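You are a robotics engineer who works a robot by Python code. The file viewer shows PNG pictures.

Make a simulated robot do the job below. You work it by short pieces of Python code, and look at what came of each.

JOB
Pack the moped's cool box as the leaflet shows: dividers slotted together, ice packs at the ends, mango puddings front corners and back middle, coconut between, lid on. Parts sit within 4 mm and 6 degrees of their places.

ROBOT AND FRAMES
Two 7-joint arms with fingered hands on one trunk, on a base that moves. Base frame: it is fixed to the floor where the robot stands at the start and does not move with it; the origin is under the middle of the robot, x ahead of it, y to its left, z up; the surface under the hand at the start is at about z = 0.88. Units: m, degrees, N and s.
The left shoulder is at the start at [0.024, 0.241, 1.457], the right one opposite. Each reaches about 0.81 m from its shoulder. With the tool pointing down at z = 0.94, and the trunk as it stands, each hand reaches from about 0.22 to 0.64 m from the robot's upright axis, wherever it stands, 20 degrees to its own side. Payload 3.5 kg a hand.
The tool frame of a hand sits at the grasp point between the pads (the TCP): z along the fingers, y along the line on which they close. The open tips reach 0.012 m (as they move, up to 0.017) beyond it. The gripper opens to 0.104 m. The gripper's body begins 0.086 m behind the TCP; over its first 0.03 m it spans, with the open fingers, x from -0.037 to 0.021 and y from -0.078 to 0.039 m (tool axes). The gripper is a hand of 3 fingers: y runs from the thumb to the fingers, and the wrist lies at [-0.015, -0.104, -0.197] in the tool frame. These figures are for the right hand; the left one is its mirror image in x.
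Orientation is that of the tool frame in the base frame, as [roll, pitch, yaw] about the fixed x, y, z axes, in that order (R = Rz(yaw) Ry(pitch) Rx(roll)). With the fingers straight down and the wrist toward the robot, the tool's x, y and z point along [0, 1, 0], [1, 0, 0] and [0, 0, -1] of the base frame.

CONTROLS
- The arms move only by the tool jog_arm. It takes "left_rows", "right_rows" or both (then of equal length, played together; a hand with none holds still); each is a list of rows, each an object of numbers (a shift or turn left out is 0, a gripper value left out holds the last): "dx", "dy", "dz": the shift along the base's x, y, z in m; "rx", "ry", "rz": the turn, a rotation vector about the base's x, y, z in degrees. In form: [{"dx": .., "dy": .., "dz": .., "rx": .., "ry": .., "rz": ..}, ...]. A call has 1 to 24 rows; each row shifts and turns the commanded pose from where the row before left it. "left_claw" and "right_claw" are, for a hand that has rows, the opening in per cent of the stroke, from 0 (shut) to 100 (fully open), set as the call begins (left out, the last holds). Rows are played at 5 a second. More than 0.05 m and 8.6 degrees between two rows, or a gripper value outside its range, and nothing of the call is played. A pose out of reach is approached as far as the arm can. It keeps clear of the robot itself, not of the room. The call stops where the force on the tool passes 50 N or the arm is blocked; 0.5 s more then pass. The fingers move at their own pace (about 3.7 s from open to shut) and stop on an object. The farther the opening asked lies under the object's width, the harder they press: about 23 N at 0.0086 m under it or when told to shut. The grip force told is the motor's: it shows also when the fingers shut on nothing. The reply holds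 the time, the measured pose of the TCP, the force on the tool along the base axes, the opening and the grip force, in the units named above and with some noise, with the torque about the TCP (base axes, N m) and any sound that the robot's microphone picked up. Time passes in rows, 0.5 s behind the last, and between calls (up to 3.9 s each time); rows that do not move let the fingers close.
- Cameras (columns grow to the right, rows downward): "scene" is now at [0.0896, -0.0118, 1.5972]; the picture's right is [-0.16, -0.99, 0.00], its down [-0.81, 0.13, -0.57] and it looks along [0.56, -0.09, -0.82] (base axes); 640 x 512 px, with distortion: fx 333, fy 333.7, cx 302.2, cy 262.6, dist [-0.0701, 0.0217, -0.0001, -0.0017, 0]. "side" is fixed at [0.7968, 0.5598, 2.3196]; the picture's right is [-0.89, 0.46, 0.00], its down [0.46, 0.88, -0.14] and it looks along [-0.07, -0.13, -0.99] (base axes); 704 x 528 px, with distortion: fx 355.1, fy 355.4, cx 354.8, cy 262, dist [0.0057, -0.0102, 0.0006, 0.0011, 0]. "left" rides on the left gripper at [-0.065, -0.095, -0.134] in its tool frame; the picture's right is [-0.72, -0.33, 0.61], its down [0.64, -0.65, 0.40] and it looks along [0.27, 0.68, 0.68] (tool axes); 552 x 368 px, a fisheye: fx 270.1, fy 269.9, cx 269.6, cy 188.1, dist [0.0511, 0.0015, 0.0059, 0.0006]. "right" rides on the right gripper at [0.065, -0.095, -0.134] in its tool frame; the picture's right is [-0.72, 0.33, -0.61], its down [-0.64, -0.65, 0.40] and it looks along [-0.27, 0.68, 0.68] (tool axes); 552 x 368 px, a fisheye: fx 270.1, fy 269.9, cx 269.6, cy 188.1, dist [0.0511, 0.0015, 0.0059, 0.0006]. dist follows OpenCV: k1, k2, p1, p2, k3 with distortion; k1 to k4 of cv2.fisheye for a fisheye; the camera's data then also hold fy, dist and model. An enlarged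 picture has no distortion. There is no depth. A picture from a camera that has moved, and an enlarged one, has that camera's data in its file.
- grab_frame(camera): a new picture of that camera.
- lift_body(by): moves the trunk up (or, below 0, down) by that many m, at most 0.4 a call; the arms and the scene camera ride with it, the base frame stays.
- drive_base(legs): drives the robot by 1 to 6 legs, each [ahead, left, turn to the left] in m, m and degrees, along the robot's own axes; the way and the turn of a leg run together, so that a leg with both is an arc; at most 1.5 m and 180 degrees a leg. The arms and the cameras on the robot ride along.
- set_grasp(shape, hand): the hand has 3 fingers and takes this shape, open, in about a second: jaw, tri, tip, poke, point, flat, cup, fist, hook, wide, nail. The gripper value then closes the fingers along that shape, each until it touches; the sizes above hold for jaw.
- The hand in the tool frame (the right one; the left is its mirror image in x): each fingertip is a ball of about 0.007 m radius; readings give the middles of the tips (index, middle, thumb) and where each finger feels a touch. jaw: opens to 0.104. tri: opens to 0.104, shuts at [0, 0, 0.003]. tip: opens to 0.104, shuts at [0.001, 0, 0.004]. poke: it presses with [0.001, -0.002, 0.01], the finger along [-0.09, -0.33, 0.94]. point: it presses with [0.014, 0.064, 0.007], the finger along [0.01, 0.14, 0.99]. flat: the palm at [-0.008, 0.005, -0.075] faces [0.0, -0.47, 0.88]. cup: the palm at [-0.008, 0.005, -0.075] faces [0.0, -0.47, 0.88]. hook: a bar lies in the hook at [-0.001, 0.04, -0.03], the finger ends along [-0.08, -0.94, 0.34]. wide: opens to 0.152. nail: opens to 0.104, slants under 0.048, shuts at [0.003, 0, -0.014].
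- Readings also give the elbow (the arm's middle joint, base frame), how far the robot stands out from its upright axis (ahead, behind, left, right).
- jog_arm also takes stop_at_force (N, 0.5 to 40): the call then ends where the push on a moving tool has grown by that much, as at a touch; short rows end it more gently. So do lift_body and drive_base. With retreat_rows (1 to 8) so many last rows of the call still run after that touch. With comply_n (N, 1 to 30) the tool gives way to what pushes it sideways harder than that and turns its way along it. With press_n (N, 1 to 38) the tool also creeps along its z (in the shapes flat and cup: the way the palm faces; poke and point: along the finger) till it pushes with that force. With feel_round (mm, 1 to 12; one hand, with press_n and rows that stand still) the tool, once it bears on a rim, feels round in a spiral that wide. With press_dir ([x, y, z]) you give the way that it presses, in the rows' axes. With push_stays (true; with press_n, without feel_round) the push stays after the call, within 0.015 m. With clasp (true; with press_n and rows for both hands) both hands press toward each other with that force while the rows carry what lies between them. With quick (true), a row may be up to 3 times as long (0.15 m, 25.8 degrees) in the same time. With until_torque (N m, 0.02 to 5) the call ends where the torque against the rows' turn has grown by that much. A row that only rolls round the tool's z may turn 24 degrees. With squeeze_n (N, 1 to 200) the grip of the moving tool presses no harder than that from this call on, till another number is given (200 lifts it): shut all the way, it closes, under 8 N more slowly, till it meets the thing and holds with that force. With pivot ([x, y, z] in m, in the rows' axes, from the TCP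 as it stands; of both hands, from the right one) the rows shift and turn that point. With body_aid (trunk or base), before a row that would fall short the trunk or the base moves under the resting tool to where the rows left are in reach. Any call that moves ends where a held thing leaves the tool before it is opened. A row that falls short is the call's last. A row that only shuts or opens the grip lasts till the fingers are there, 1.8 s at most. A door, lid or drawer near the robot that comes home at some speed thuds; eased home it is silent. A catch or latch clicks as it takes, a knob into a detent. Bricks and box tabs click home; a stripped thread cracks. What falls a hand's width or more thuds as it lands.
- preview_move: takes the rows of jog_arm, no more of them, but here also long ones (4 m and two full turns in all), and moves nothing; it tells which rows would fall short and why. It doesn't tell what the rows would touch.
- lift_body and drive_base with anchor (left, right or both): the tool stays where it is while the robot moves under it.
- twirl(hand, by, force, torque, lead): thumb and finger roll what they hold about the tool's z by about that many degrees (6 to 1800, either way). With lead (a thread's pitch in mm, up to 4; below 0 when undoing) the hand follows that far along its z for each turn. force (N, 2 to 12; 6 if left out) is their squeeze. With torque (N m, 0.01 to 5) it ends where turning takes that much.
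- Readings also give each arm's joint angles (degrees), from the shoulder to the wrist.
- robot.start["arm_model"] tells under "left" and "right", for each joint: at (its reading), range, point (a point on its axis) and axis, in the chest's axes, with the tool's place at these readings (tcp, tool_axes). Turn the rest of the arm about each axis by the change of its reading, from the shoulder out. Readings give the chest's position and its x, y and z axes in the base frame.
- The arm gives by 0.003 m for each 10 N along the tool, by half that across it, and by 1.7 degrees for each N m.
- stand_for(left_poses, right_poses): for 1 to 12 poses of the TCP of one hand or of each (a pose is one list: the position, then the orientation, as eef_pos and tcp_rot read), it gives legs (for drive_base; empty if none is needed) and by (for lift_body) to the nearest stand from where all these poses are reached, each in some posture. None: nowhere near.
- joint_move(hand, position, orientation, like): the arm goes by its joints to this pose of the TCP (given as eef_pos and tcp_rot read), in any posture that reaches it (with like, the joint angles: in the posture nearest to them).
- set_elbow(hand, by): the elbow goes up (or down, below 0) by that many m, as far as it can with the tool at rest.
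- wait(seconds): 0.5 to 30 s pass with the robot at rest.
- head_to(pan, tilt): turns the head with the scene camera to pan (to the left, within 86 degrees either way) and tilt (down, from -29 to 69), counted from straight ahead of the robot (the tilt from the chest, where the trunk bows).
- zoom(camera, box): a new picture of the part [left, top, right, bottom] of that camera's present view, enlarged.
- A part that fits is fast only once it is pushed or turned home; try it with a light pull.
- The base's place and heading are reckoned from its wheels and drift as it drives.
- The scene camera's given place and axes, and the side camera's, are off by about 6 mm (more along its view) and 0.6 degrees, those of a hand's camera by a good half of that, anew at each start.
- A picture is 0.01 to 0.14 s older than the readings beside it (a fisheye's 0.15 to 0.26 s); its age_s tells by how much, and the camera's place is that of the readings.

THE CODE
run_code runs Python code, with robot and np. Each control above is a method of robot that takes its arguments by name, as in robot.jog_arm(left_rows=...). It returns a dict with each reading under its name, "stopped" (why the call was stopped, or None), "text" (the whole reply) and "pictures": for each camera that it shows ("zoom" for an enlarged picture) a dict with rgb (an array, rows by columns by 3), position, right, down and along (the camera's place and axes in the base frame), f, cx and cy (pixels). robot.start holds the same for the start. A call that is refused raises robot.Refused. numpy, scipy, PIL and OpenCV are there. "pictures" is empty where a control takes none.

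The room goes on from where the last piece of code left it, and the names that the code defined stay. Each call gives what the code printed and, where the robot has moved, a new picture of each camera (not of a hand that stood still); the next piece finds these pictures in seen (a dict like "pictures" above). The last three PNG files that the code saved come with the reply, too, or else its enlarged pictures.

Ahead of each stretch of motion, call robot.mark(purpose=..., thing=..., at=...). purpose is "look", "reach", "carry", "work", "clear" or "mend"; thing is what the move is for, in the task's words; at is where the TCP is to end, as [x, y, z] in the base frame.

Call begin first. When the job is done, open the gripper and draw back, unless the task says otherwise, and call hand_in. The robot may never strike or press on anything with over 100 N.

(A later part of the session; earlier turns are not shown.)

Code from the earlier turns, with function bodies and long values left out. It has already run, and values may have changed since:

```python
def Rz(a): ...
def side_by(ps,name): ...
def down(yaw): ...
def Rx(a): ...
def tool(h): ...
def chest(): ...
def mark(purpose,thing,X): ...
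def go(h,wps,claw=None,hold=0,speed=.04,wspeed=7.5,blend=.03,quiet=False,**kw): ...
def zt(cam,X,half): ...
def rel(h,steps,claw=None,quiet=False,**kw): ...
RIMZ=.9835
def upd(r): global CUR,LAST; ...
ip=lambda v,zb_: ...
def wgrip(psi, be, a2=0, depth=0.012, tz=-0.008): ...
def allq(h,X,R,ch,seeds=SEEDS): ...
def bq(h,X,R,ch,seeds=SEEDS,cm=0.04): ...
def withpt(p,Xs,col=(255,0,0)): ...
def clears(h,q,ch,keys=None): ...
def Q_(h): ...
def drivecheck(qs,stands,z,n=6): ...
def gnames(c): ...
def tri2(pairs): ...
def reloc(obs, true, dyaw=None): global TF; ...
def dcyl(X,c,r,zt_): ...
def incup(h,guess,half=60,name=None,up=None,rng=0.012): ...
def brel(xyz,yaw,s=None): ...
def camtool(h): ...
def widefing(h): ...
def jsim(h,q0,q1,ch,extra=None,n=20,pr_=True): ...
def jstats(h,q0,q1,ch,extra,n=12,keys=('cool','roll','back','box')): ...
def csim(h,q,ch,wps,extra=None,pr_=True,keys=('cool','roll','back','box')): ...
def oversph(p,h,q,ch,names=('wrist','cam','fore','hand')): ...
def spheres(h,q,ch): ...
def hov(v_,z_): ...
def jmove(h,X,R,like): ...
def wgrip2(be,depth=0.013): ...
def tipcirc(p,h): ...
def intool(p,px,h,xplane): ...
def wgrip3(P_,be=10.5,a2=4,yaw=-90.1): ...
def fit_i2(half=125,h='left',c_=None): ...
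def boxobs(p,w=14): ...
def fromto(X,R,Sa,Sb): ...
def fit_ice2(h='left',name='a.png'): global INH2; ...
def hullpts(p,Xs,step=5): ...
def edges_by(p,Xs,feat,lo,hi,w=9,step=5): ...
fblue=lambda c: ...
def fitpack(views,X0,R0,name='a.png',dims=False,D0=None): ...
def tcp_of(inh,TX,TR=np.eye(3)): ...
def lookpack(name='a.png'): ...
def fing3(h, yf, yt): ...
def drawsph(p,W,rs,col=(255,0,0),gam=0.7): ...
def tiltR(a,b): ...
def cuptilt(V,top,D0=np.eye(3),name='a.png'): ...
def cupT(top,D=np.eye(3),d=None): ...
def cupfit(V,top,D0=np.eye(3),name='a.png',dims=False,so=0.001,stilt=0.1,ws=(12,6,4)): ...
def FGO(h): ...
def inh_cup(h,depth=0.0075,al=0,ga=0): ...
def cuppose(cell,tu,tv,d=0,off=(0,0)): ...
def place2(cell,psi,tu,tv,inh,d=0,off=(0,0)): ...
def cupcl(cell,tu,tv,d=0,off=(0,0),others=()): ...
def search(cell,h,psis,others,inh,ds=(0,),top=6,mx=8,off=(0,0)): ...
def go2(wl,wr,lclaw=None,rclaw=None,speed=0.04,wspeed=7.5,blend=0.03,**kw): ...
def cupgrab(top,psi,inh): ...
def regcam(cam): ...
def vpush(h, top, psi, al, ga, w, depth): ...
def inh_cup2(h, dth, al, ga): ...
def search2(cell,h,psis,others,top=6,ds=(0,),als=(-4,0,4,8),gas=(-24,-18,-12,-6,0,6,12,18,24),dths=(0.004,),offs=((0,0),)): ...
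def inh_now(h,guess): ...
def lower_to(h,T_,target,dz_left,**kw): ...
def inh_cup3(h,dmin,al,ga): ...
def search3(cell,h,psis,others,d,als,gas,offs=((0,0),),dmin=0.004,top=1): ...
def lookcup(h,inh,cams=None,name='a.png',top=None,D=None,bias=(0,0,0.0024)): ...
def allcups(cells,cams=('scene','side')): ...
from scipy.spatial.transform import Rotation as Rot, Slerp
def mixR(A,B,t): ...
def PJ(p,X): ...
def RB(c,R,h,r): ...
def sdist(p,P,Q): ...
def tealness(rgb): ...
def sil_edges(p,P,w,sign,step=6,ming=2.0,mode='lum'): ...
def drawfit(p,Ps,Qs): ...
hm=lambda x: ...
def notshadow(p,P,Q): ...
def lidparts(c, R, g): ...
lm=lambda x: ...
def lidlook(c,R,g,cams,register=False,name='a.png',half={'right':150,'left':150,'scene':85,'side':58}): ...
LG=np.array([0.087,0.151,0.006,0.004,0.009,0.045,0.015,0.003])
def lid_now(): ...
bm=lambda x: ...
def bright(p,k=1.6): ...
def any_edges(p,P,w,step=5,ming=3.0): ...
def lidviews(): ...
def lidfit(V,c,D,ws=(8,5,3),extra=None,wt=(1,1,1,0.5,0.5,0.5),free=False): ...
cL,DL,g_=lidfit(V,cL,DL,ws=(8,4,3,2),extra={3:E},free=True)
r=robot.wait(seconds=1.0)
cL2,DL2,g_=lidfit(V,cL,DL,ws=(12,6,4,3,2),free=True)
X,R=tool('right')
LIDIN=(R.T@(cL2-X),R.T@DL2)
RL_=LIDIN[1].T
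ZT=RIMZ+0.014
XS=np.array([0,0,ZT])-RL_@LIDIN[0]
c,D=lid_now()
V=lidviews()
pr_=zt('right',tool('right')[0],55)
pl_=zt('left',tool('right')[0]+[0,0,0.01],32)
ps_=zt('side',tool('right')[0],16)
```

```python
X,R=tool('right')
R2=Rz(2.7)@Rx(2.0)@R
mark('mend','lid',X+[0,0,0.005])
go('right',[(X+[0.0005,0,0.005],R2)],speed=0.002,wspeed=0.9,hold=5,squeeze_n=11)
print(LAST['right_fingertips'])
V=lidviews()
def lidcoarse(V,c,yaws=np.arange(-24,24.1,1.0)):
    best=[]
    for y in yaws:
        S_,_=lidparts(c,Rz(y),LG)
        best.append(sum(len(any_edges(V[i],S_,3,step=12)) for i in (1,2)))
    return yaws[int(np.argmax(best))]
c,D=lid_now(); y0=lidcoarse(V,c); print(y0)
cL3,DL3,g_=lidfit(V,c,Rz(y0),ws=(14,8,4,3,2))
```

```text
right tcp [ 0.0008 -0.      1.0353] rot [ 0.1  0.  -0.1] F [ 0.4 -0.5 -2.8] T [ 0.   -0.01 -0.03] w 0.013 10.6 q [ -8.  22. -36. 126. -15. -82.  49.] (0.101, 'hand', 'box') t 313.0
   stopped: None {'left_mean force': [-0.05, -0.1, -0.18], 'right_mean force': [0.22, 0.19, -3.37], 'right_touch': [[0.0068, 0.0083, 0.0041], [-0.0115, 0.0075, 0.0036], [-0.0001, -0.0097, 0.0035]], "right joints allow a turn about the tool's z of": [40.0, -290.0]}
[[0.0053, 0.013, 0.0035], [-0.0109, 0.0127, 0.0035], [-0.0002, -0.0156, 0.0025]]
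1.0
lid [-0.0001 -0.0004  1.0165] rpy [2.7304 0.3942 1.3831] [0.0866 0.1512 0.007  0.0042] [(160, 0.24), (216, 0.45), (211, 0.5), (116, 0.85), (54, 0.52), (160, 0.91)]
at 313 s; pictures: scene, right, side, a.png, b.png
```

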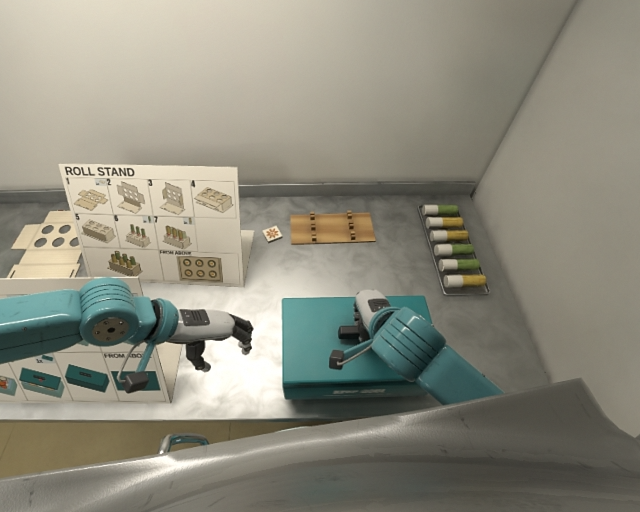

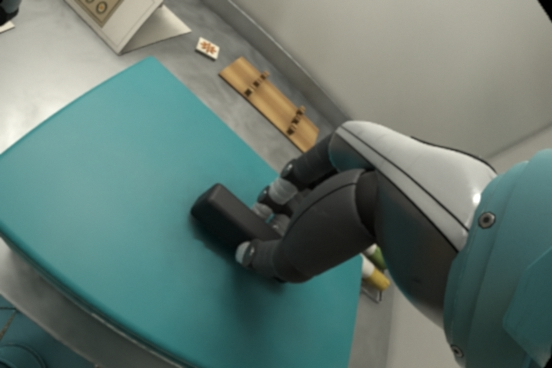

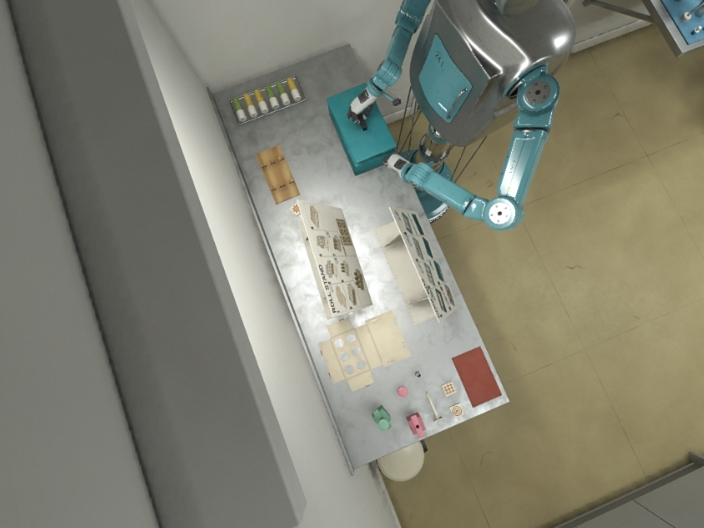

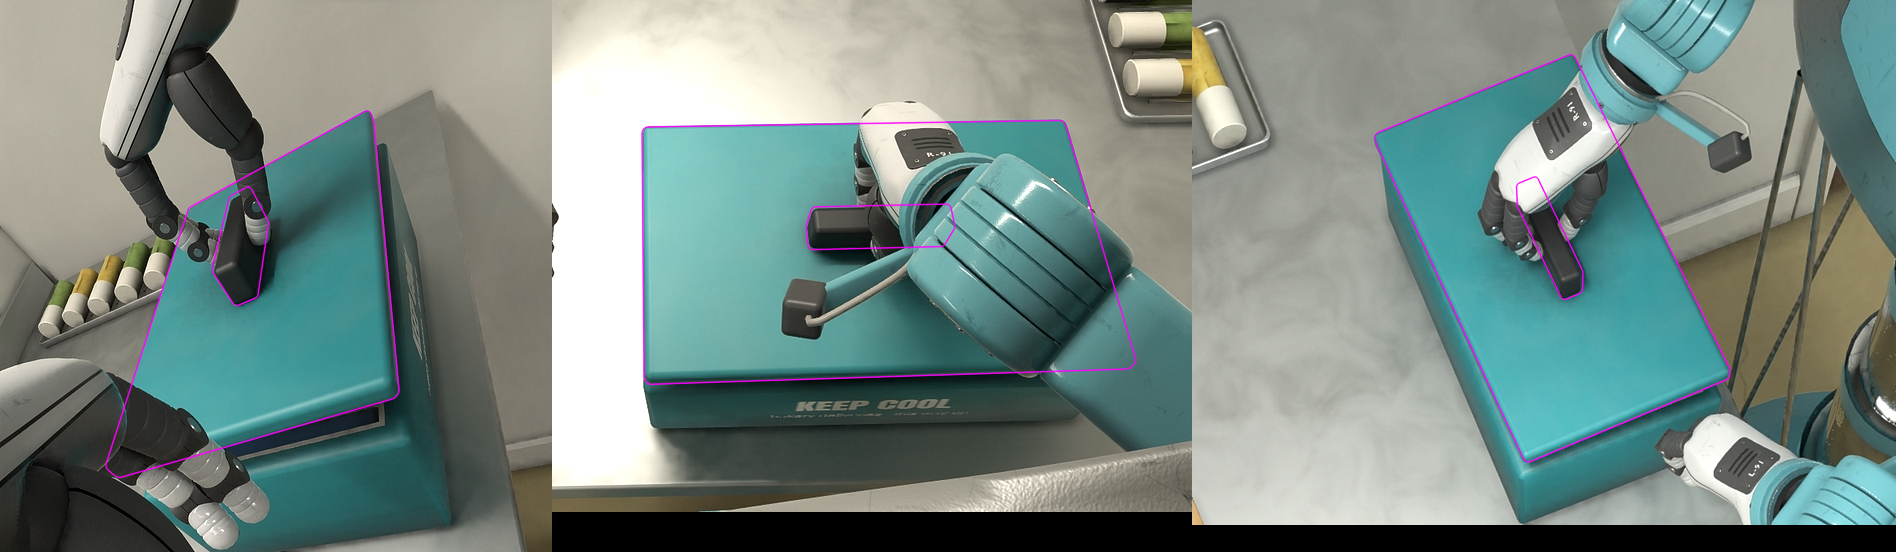

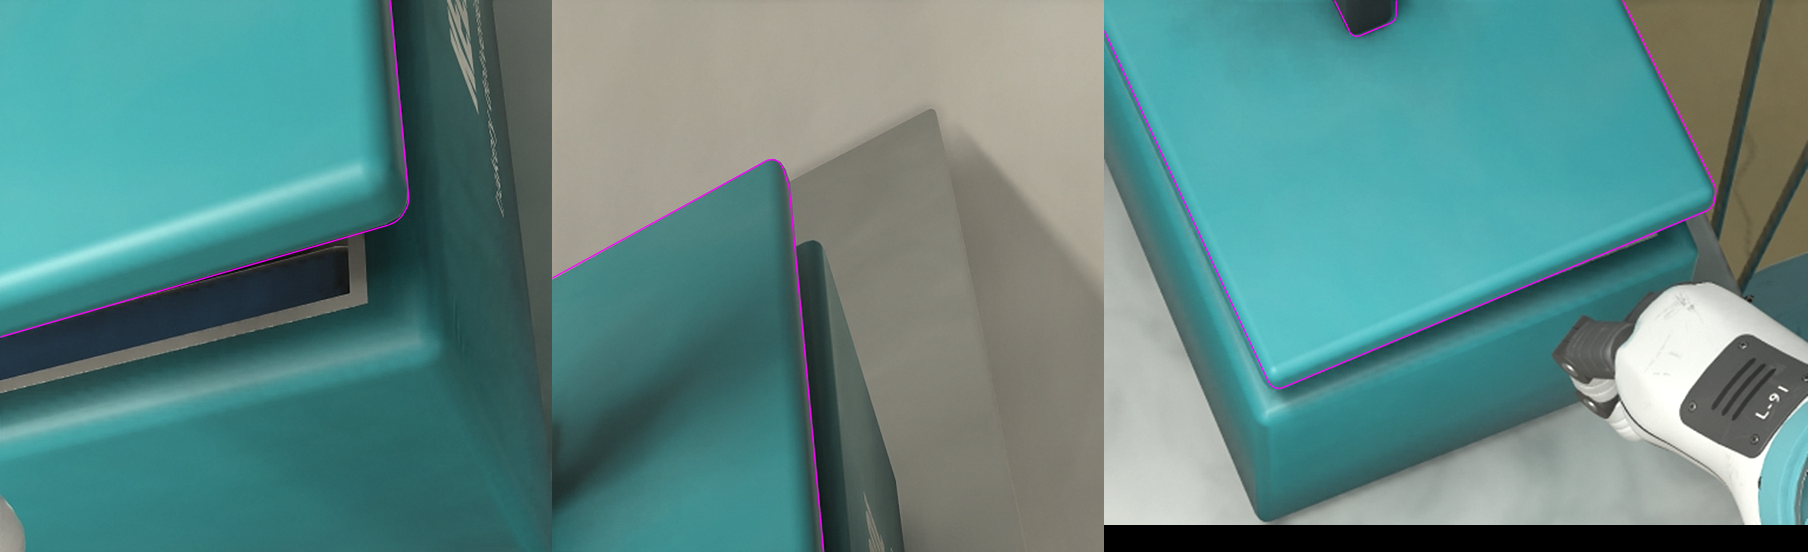

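```python
def lid_set(c,D):
    global LIDIN,RL_,XS
    X,R=tool('right')
    LIDIN=(R.T@(c-X),R.T@D); RL_=LIDIN[1].T
    XS=np.array([0,0,ZT])-RL_@LIDIN[0]; print('seat tcp',XS)
lid_set(cL3,DL3)
mark('carry','lid',XS)
go('right',[(XS+[0,0,0.013],RL_)],speed=0.003,wspeed=0.8,hold=2)
c,D=lid_now(); print(c,Rot.from_matrix(D).as_euler('xyz',degrees=True))
V=lidviews()
cL3,DL3,g_=lidfit(V,c,D,ws=(10,6,4,3,2))
```

```text
seat tcp [0.0008 0.0013 1.0162]
right tcp [0.0012 0.0009 1.0296] rot [-2.5 -0.3 -1.5] F [ 0.5 -0.4 -2.9] T [-0.02 -0.04  0.  ] w 0.0129 11.0 q [ -7.  20. -38. 124. -19. -84.  50.] (0.094, 'hand', 'box') t 314.7
   stopped: None {'left_mean force': [-0.05, -0.2, 0.07], 'right_mean force': [0.05, 0.39, -3.11], 'right_touch': [[0.0058, 0.0079, 0.0038], [-0.0109, 0.0083, 0.0044], [0.0001, -0.0098, 0.0035]], "right joints allow a turn about the tool's z of": [40.0, -290.0]}
[ 0.0004 -0.0003  1.0109] [ 0.1235  0.1616 -0.0232]
lid [-0.0009  0.0004  1.0102] rpy [ 0.4257 -0.3777 -1.1419] [0.0866 0.1512 0.007  0.0042] [(157, 0.25), (222, 0.5), (210, 0.3), (131, 0.52), (58, 0.51), (197, 0.5)]
at 315 s; pictures: scene, right, side, a.png, b.png
```

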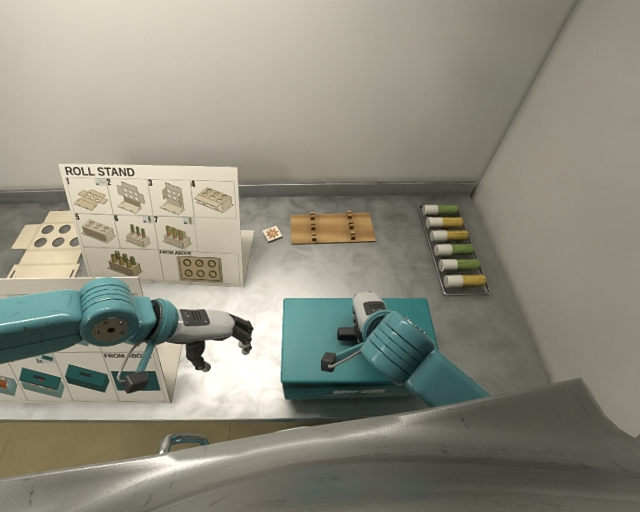

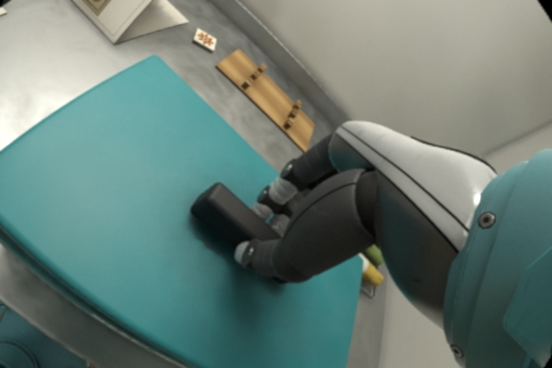

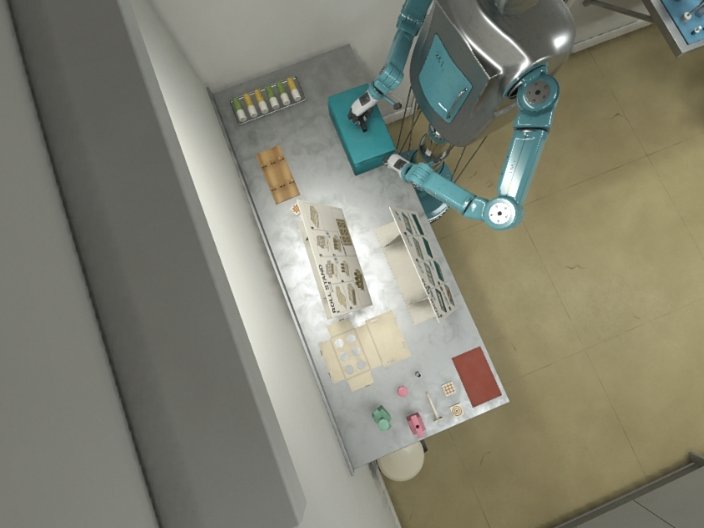

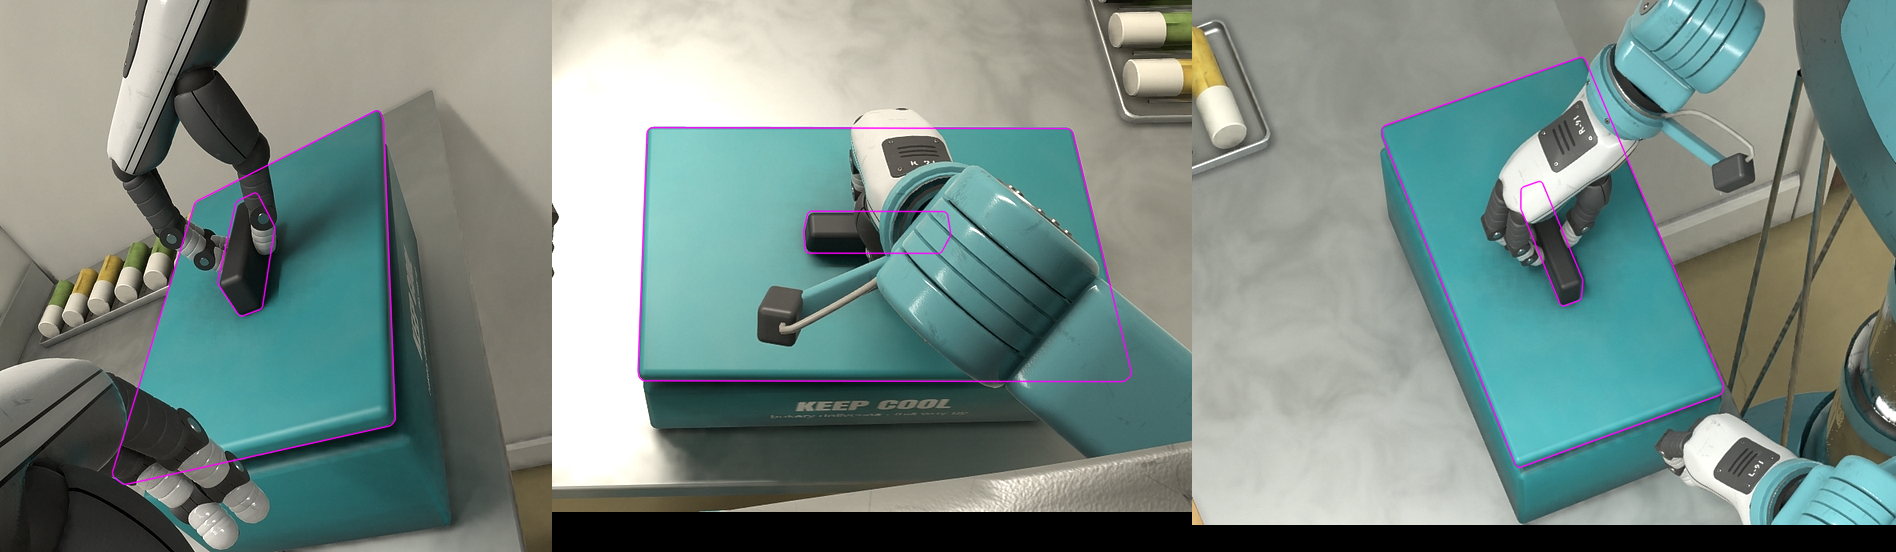

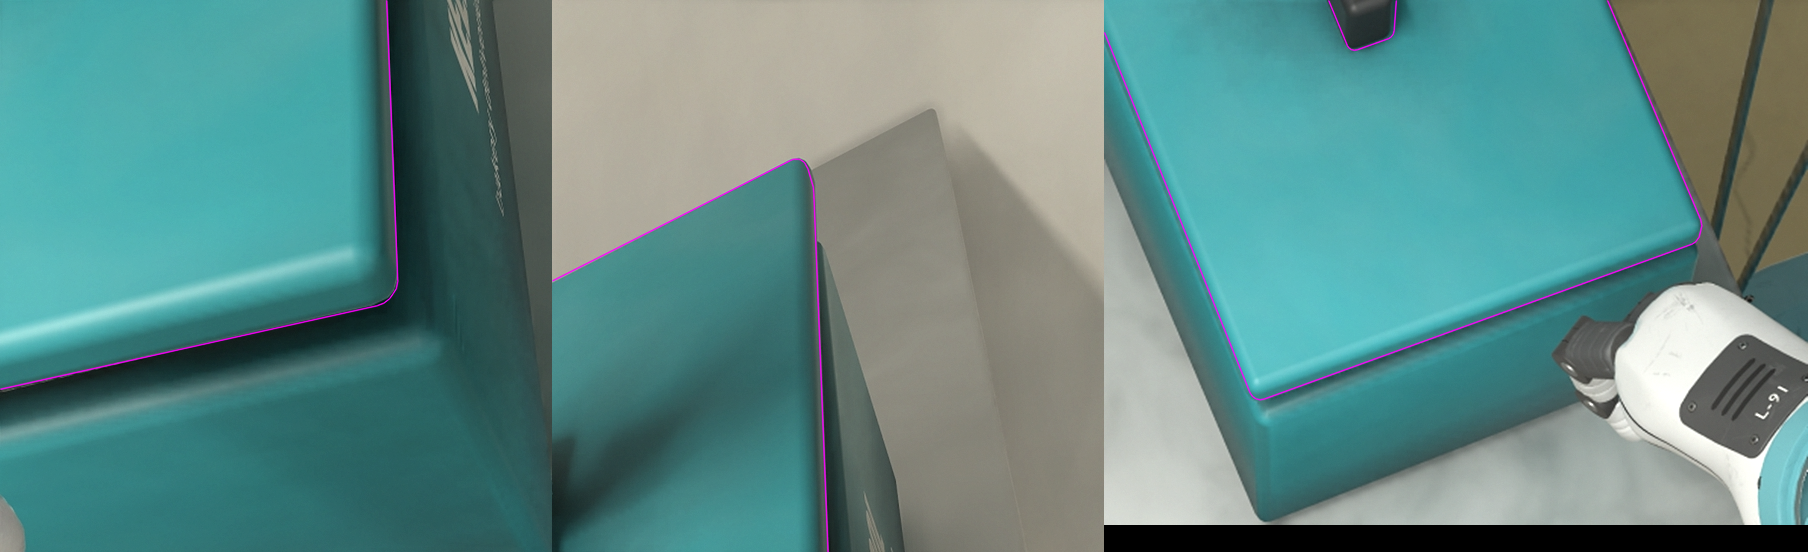

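```python
lid_set(cL3,DL3)
go('right',[(XS+[0,0,0.0105],RL_)],speed=0.001,wspeed=0.35,hold=2)
c,D=lid_now(); print(c,Rot.from_matrix(D).as_euler('xyz',degrees=True))
V=lidviews()
cL3,DL3,g_=lidfit(V,c,D,ws=(8,5,3,2))
```

```text
seat tcp [0.0023 0.0007 1.0169]
right tcp [ 0.0011 -0.      1.0275] rot [-2.7  0.4 -0. ] F [ 0.2  0.4 -3.6] T [-0.03  0.02 -0.05] w 0.0129 11.3 q [ -6.  21. -38. 124. -18. -83.  48.] (0.093, 'hand', 'box') t 316.2
   stopped: None {'left_mean force': [0.24, -0.31, -0.29], 'right_mean force': [-0.22, 0.01, -3.37], 'right_touch': [[0.006, 0.0078, 0.0038], [-0.0106, 0.0083, 0.0042], [0.0001, -0.0098, 0.003]], "right joints allow a turn about the tool's z of": [40.0, -280.0]}
[-0.0013 -0.0006  1.0081] [0.2299 0.3228 0.3264]
lid [-0.0001 -0.0001  1.0083] rpy [-0.0648  0.0832 -0.0275] [0.0866 0.1512 0.007  0.0042] [(161, 0.24), (216, 0.51), (197, 0.46), (139, 0.45), (57, 0.63), (199, 0.5)]
at 316 s; pictures: scene, side, a.png, b.png
```

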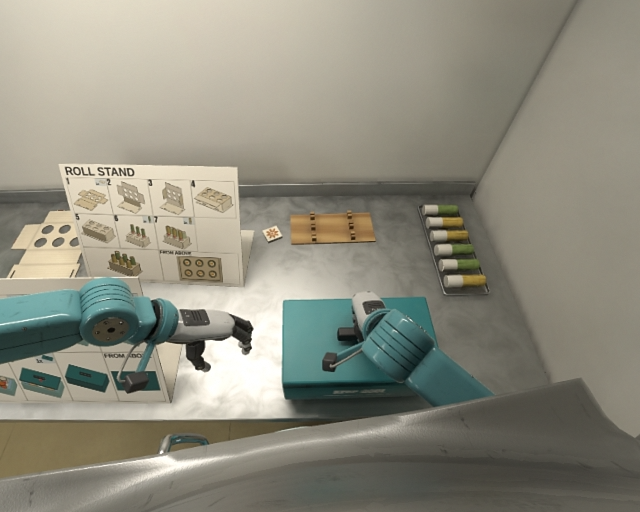

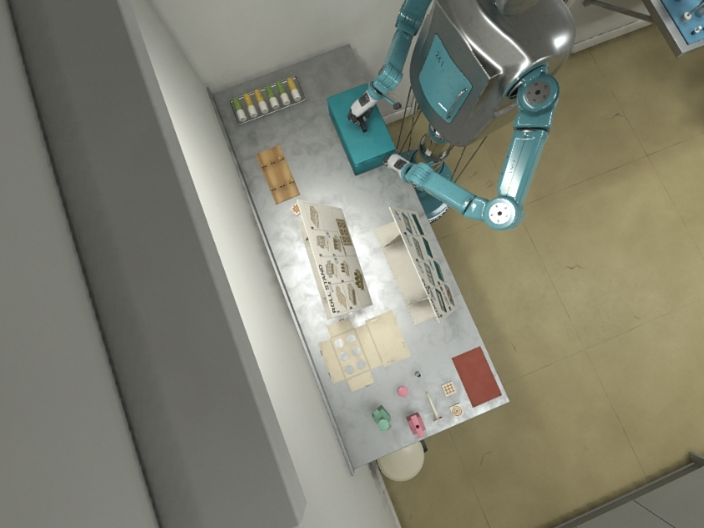

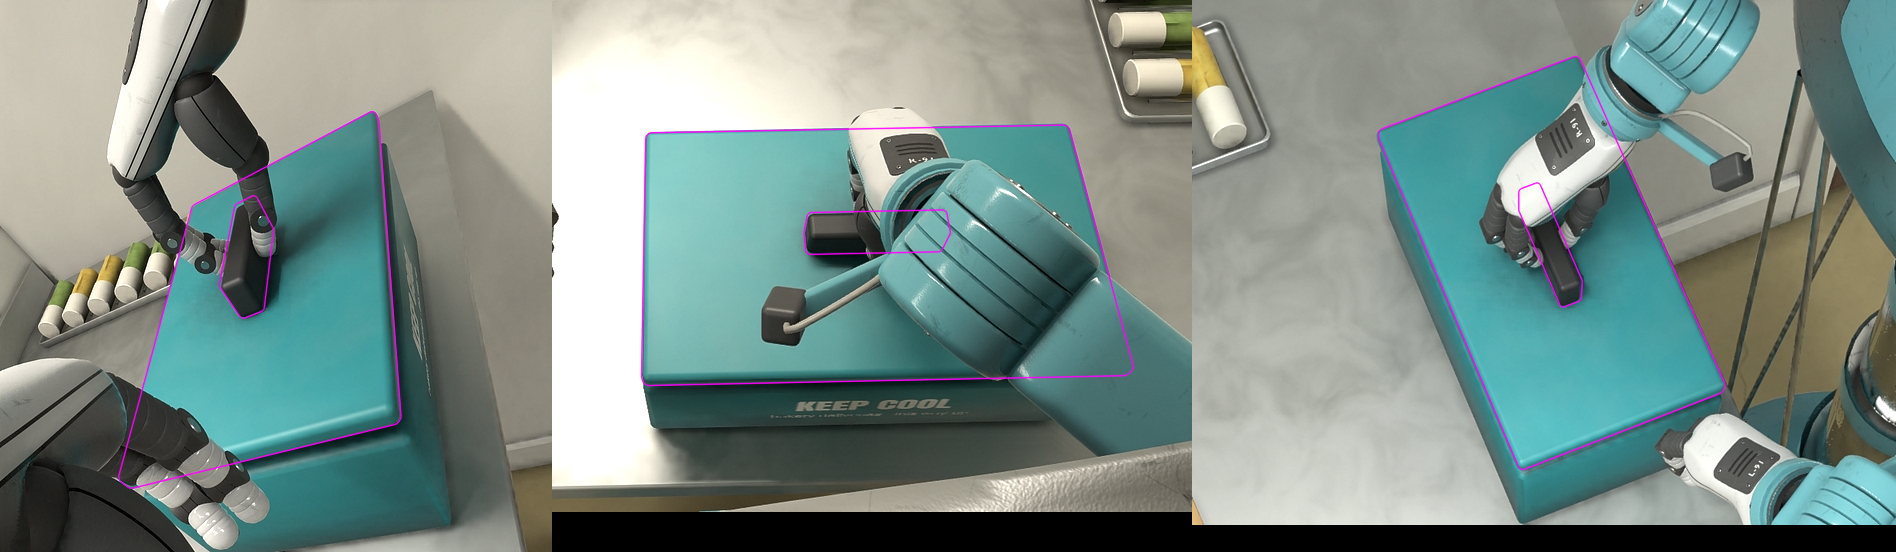

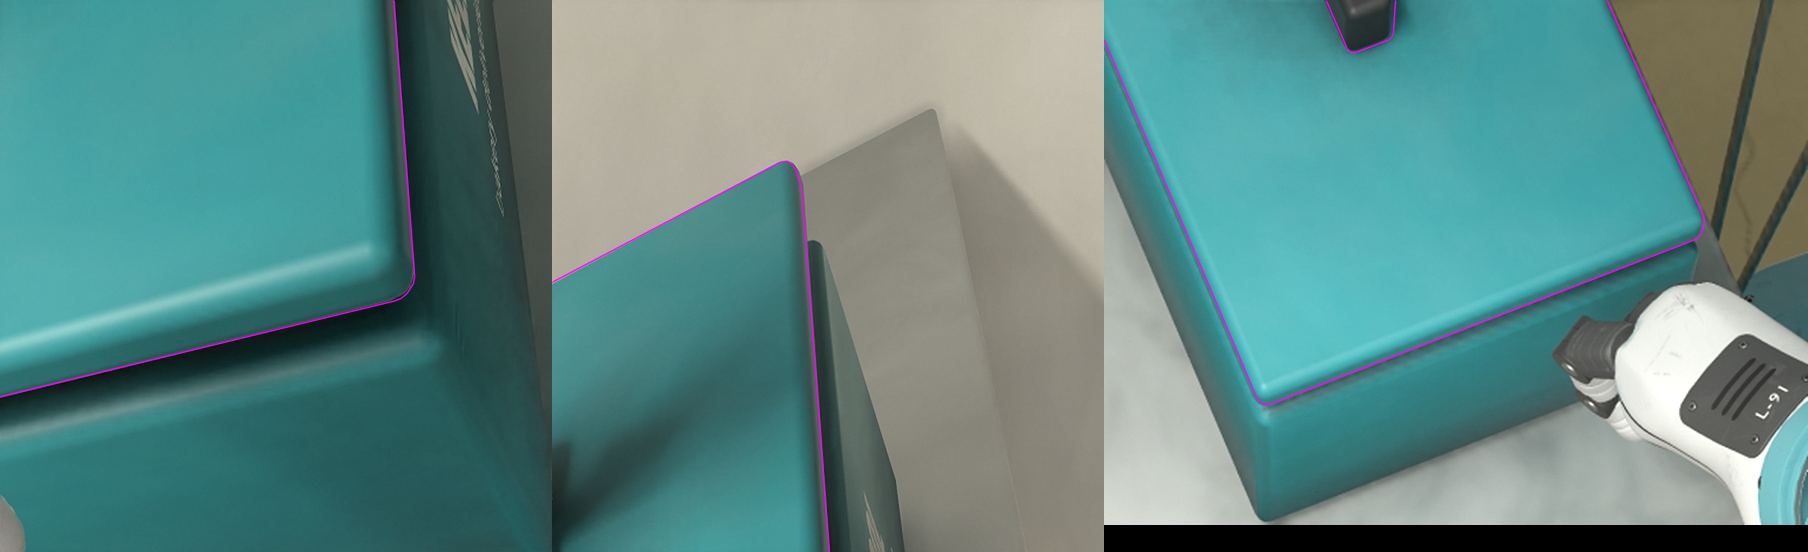

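```python
r=rel('right',[[0,0,-0.002]]*7+[[0,0,0]]*2,stop_at_force=7)
print([ (k,r[k]) for k in r if 'sound' in k or 'hear' in k])
c=cL3+tool('right')[0]-np.array([0.0011,0,1.0275])
V=lidviews()
cL4,DL4,g_=lidfit(V,c,np.eye(3),ws=(6,4,3,2))
```

```text
right tcp [0.001  0.0014 1.0181] rot [-2.7  0.4 -0. ] F [ 0.3  0.  -3. ] T [ 0.03 -0.01  0.02] w 0.0131 11.0 q [ -7.  20. -38. 122. -18. -81.  49.] (0.083, 'hand', 'box') t 318.3
   stopped: stopped in row 8 (right hand): the force on the tool changed by as much as was asked; the commanded pose now lies on the row's line, as far along as the tool got {'right_touch': [[0.0064, 0.0073, 0.0034], [-0.0106, 0.0073, 0.0044], [-0.0001, -0.0101, 0.0035]], "right joints allow a turn about the tool's z of": [40.0, -280.0], 'stopped in row 8 (right hand)': "the force on the tool changed by as much as was asked; the commanded pose now lies on the row's line, as far along as the tool got"}
[]
lid [-0.0002 -0.0004  0.9985] rpy [ 0.0295 -0.7747  0.1307] [0.0866 0.1512 0.007  0.0042] [(156, 0.52), (221, 0.49), (171, 0.37), (151, 0.76), (56, 0.63), (140, 1.01)]
at 318 s; pictures: scene, right, side, a.png, b.png
```

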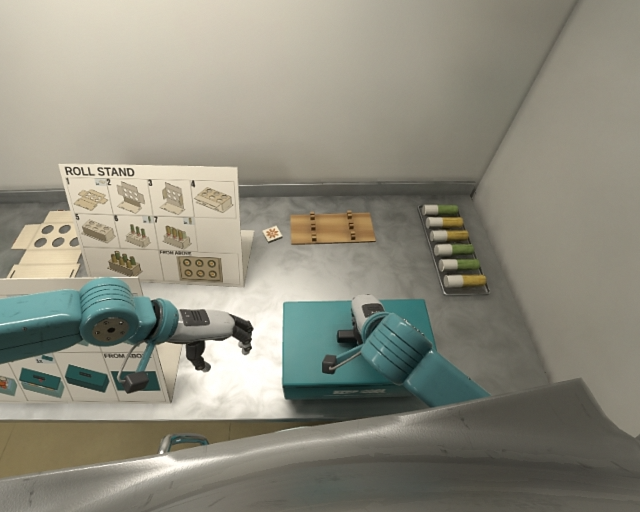

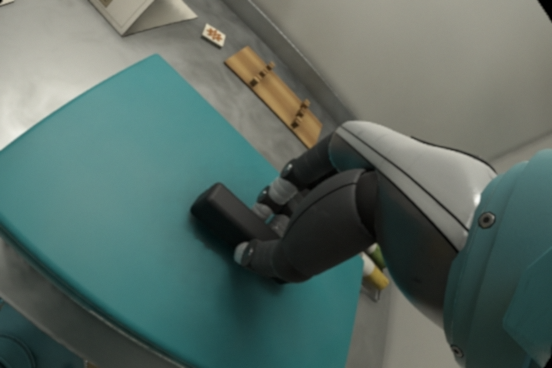

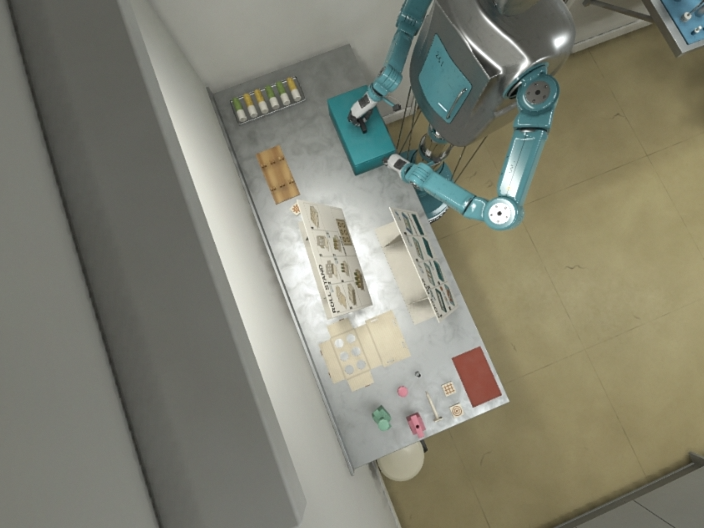

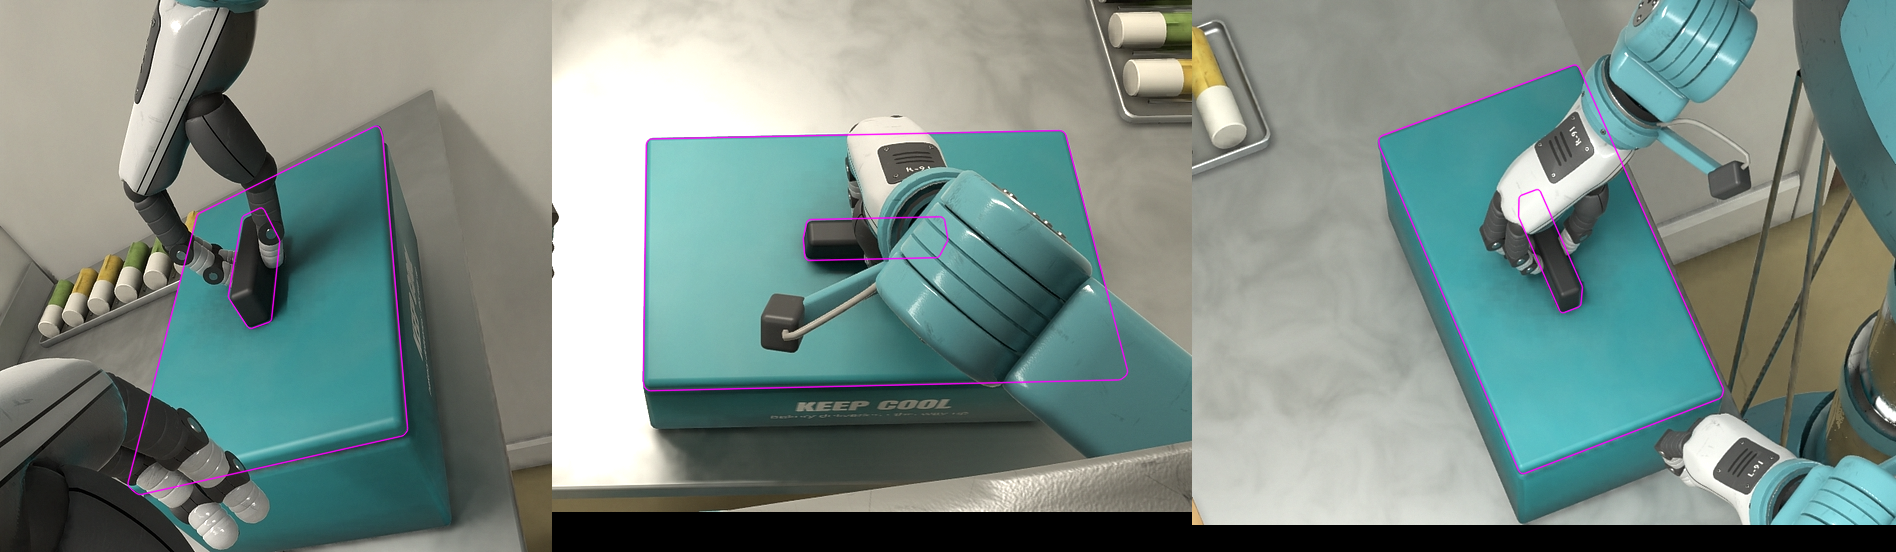

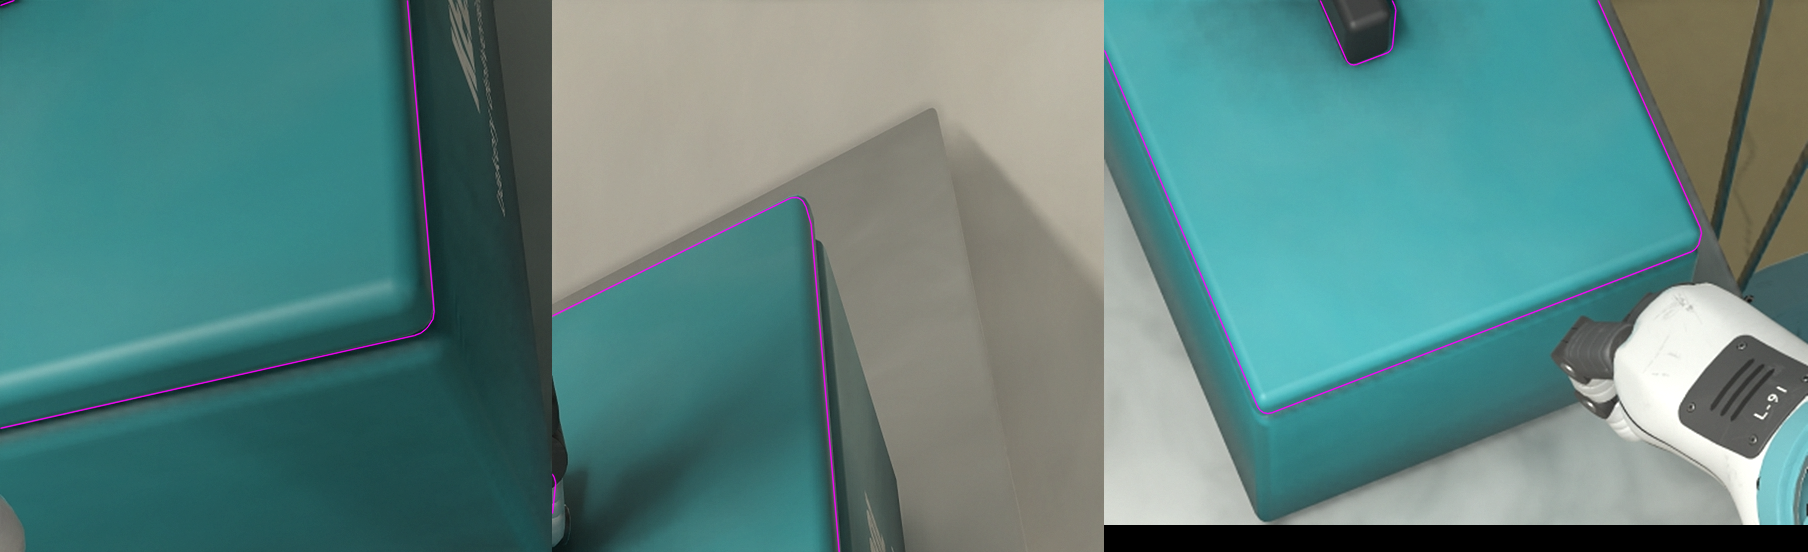

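```python
X,R=tool('right')
mark('work','lid',X+[0,0,-0.002])
r=rel('right',[[0,0,-0.001]]+[[0,0,0]]*6,press_n=22,press_dir=[0,0,-1],squeeze_n=14)
print(r['text'][-1500:])
V=lidviews()
cL5,DL5,g_=lidfit(V,np.array([0,0,ZT]),np.eye(3),ws=(6,4,3,2))
```

```text
right tcp [0.0014 0.001  1.0123] rot [-2.6 -0.2  0. ] F [-3.5 -2.  17.5] T [-0.01  0.06 -0.04] w 0.0137 13.4 q [ -7.  20. -37. 121. -18. -80.  50.] (0.077, 'hand', 'box') t 319.8
   stopped: None {'left_mean force': [-0.13, -0.21, -0.16], 'right_mean force': [-4.1, -1.83, 16.3], 'right_touch': [[0.0065, 0.0074, 0.0026], [-0.011, 0.0065, 0.0031], [-0.0002, -0.0111, 0.0031]], "right joints allow a turn about the tool's z of": [40.0, -280.0]}
time_s: 319.8
left_eef_pos: [0.4144, 0.163, 1.0486]
left_tcp_rot: [179.9, 9.7, 22.9]
left_force: [0.1, 0.2, -0.2]
left_mean force: [-0.13, -0.21, -0.16]
left_wrist_torque: [0.02, 0.01, 0.01]
left_grip_width: 0.0577
left_finger_force: 0.1
left_shape: wide
left_fingertips: [[-0.0054, 0.0354, 0.0036], [0.0106, 0.0353, 0.0045], [0.0001, -0.0373, 0.0029]]
left_joint angles: [60.3, 49.4, -100.4, 113.4, 68.6, -31.9, -2.2]
left_elbow: [0.3086, 0.5073, 1.3554]
right_eef_pos: [0.4444, -0.0896, 1.0123]
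right_tcp_rot: [179.8, 2.6, 84.9]
right_force: [-3.7, -1.7, 17.5]
right_mean force: [-4.1, -1.83, 16.3]
right_wrist_torque: [0.0, 0.06, -0.04]
right_grip_width: 0.0137
right_finger_force: 13.4
right_shape: jaw
right_fingertips: [[0.0068, 0.0116, 0.0034], [-0.0112, 0.0124, 0.0025], [-0.0004, -0.0162, 0.0023]]
right_touch: [[0.0065, 0.0074, 0.0026], [-0.011, 0.0065, 0.0031], [-0.0002, -0.0111, 0.0031]]
right_joint angles: [-7.2, 20.4, -37.4, 121.2, -18.5, -79.8, 49.5]
right_elbow: [0.1438, -0.2796, 1.1766]
right joints allow a turn about the tool's z of: [40.0, -280.0]
trunk travel left (down, up): [-0.563, 0.191]
robot x, y, heading: [0.1216, 0.0443, 2.5]
stands out: [0.37, 0.24, 0.517, 0.399]
chest position: [0.1234, 0.047, 1.4685]
chest axes: [[0.9988, 0.0475, -0.0087], [-0.0475, 0.9989, -0.0002], [0.0087, 0.0006, 1.0]]
head pan, tilt: [-9.1, 55.3]
lid [ 0.0006 -0.0007  0.9993] rpy [ 1.0393 -0.1605  0.2085] [0.0866 0.1512 0.007  0.0042] [(136, 0.25), (217, 0.43), (190, 0.49), (55, 0.43), (60, 0.29), (208, 0.74)]
at 320 s; pictures: scene, right, side, a.png, b.png
```

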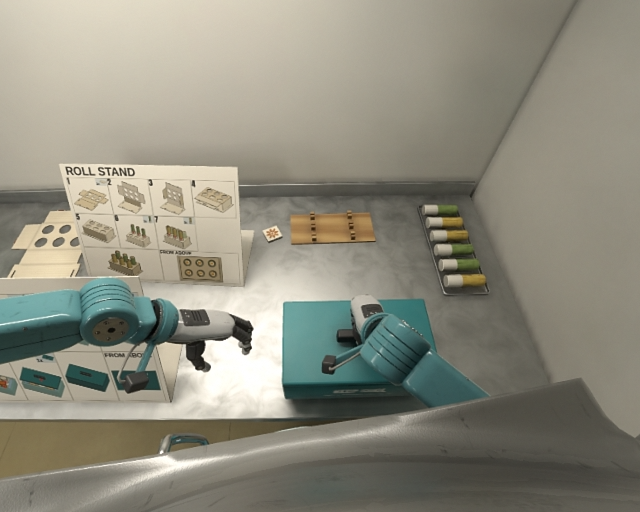

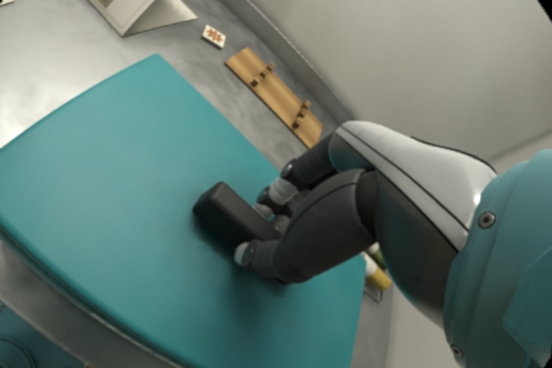

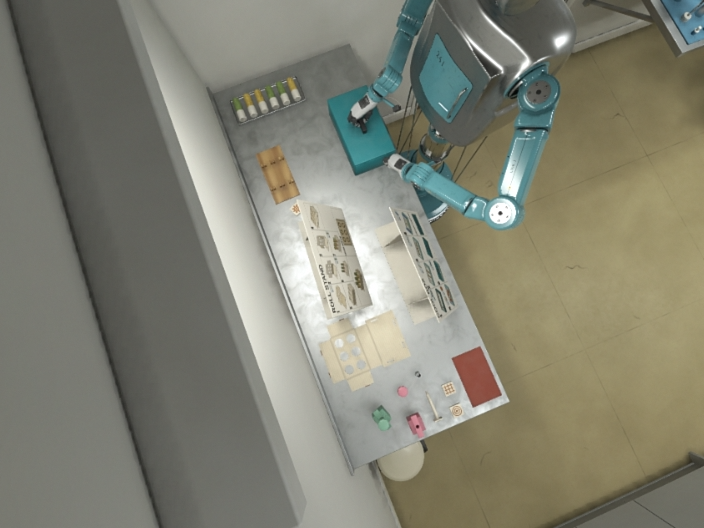

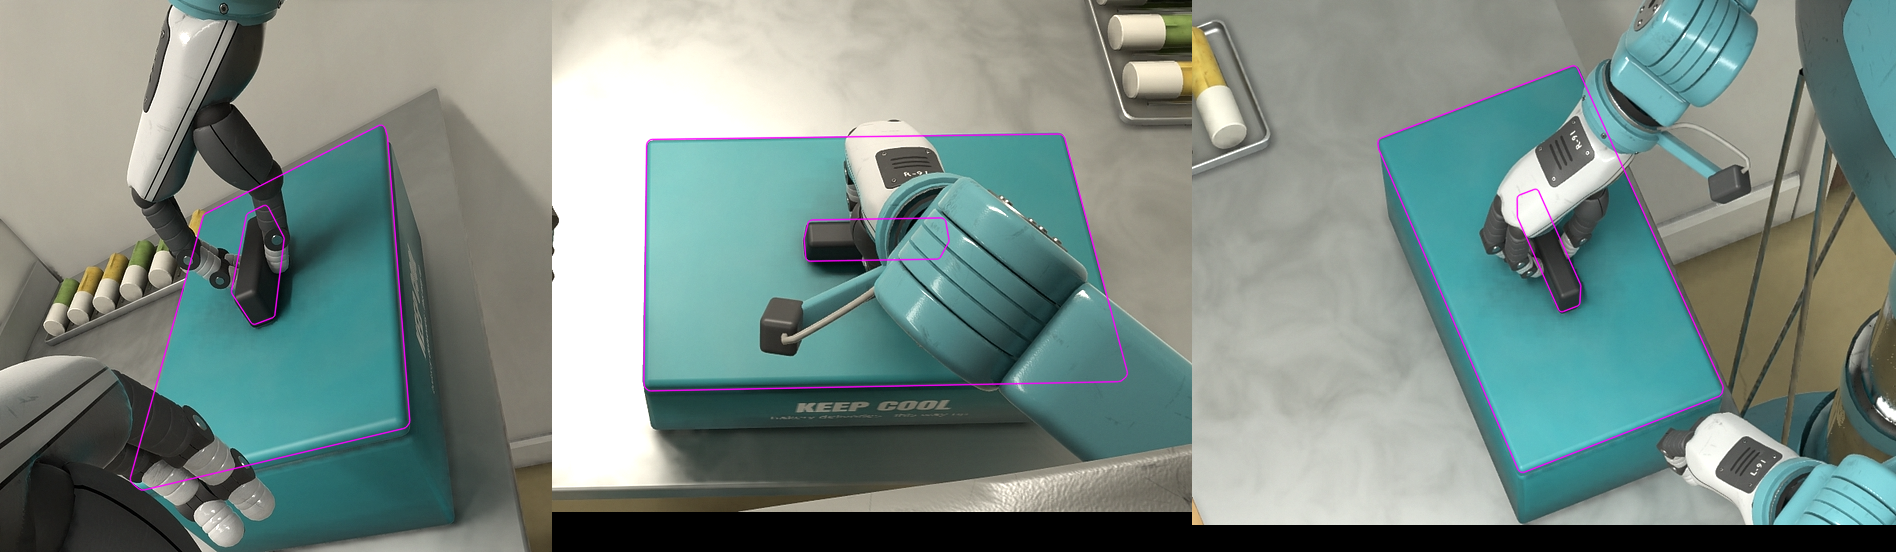

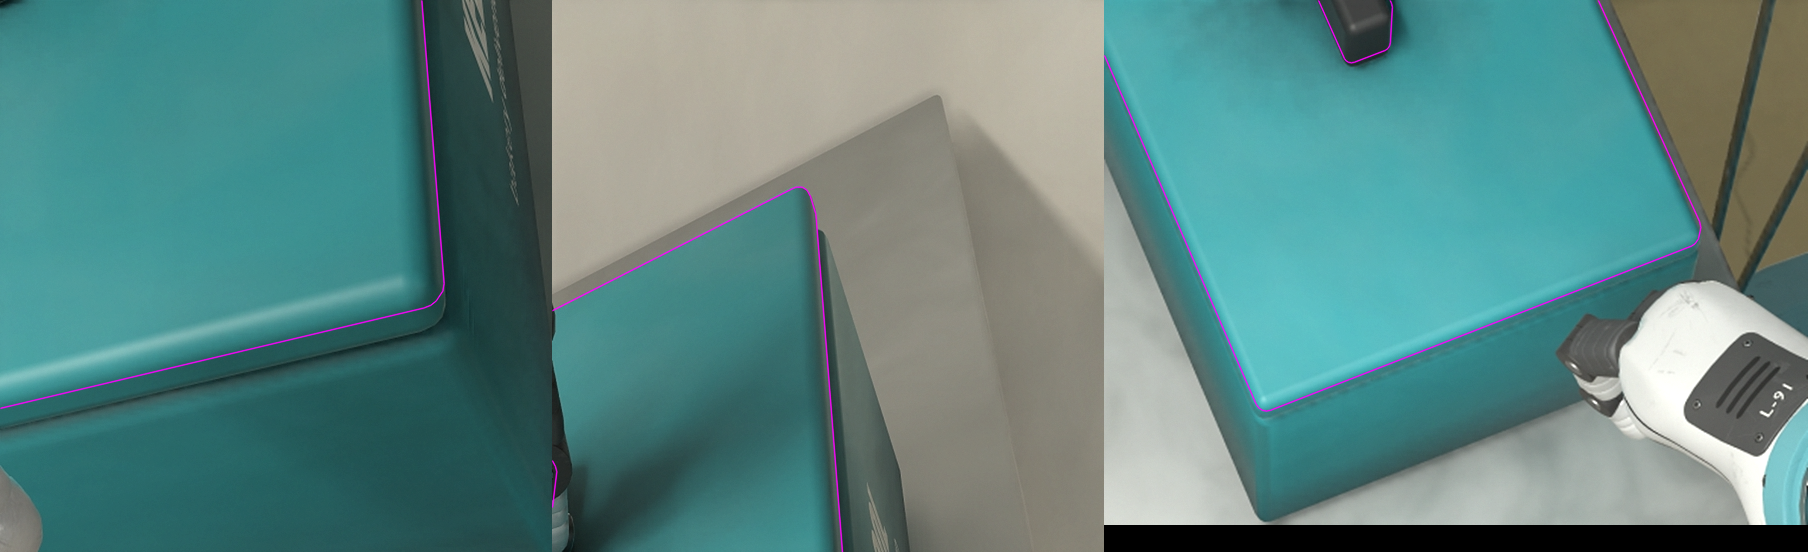

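```python
X,R=tool('right')
mark('clear','lid',X+[0,0,0.06])
r=rel('right',[[-0.0005,0,0.001],[0,0,0.001]]+[[0,0,0]]*3,claw=36)
print(r.get('right_touch'),r['right_fingertips'])
X,R=tool('right')
W=np.array([0.03,-0.17,1.17])
wr=[(X+[0,0,0.05],R,0.016),(W,down(20))]
print(csim('right',Q_('right'),chest(),[w[:2] for w in wr],None,True,('box','rwall')))
```

```text
right tcp [-0.0001  0.0021  1.007 ] rot [-2.7  0.  -0. ] F [-0.9 -0.6  3. ] T [ 0.05 -0.07 -0.01] w 0.0401 0.1 q [ -8.  20. -38. 121. -19. -79.  50.] (0.073, 'hand', 'box') t 321.3
   stopped: None {'left_mean force': [-0.21, 0.11, 0.14], 'right_mean force': [-0.53, -0.26, 3.48], 'right_touch': [[0.0097, 0.0261, 0.0111], None, [0.0034, -0.0319, 0.0114]], "right joints allow a turn about the tool's z of": [40.0, -280.0]}
[[0.0097, 0.0261, 0.0111], None, [0.0034, -0.0319, 0.0114]] [[0.0063, 0.0245, 0.0029], [-0.0104, 0.0243, 0.0033], [-0.0003, -0.0297, 0.003]]
[0.    0.002 1.041] [ -6  20 -37 126 -18 -86  47] e 0.000 {} (9,)
[-0.     0.002  1.057] [ -6  20 -37 129 -17 -89  46] e 0.000 {} (9,)
[ 0.005 -0.029  1.078] [ -6  26 -31 135  -8 -88  42] e 0.000 {} (9,)
[ 0.011 -0.06   1.098] [ -7  33 -24 139   3 -87  39] e 0.000 {} (9,)
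[ 0.016 -0.092  1.119] [ -9  41 -16 142  14 -83  37] e 0.000 {'rwall': (0.051, 'elbow')} (9,)
[ 0.022 -0.123  1.139] [-13  49  -5 142  27 -78  34] e 0.000 {'rwall': (0.018, 'elbow')} (9,)
[ 0.027 -0.154  1.16 ] [-20  56   7 141  40 -72  28] e 0.000 {'rwall': (-0.007, 'elbow')} (9,)
[ 0.03 -0.17  1.17] [-24  58  14 140  46 -69  25] e 0.000 {'rwall': (-0.015, 'elbow')} (9,)
(array([-23.8147,  58.3253,  13.838 , 139.7038,  46.0405, -69.0486,  24.5539]), -0.015)
at 321 s; pictures: scene, right, side
```

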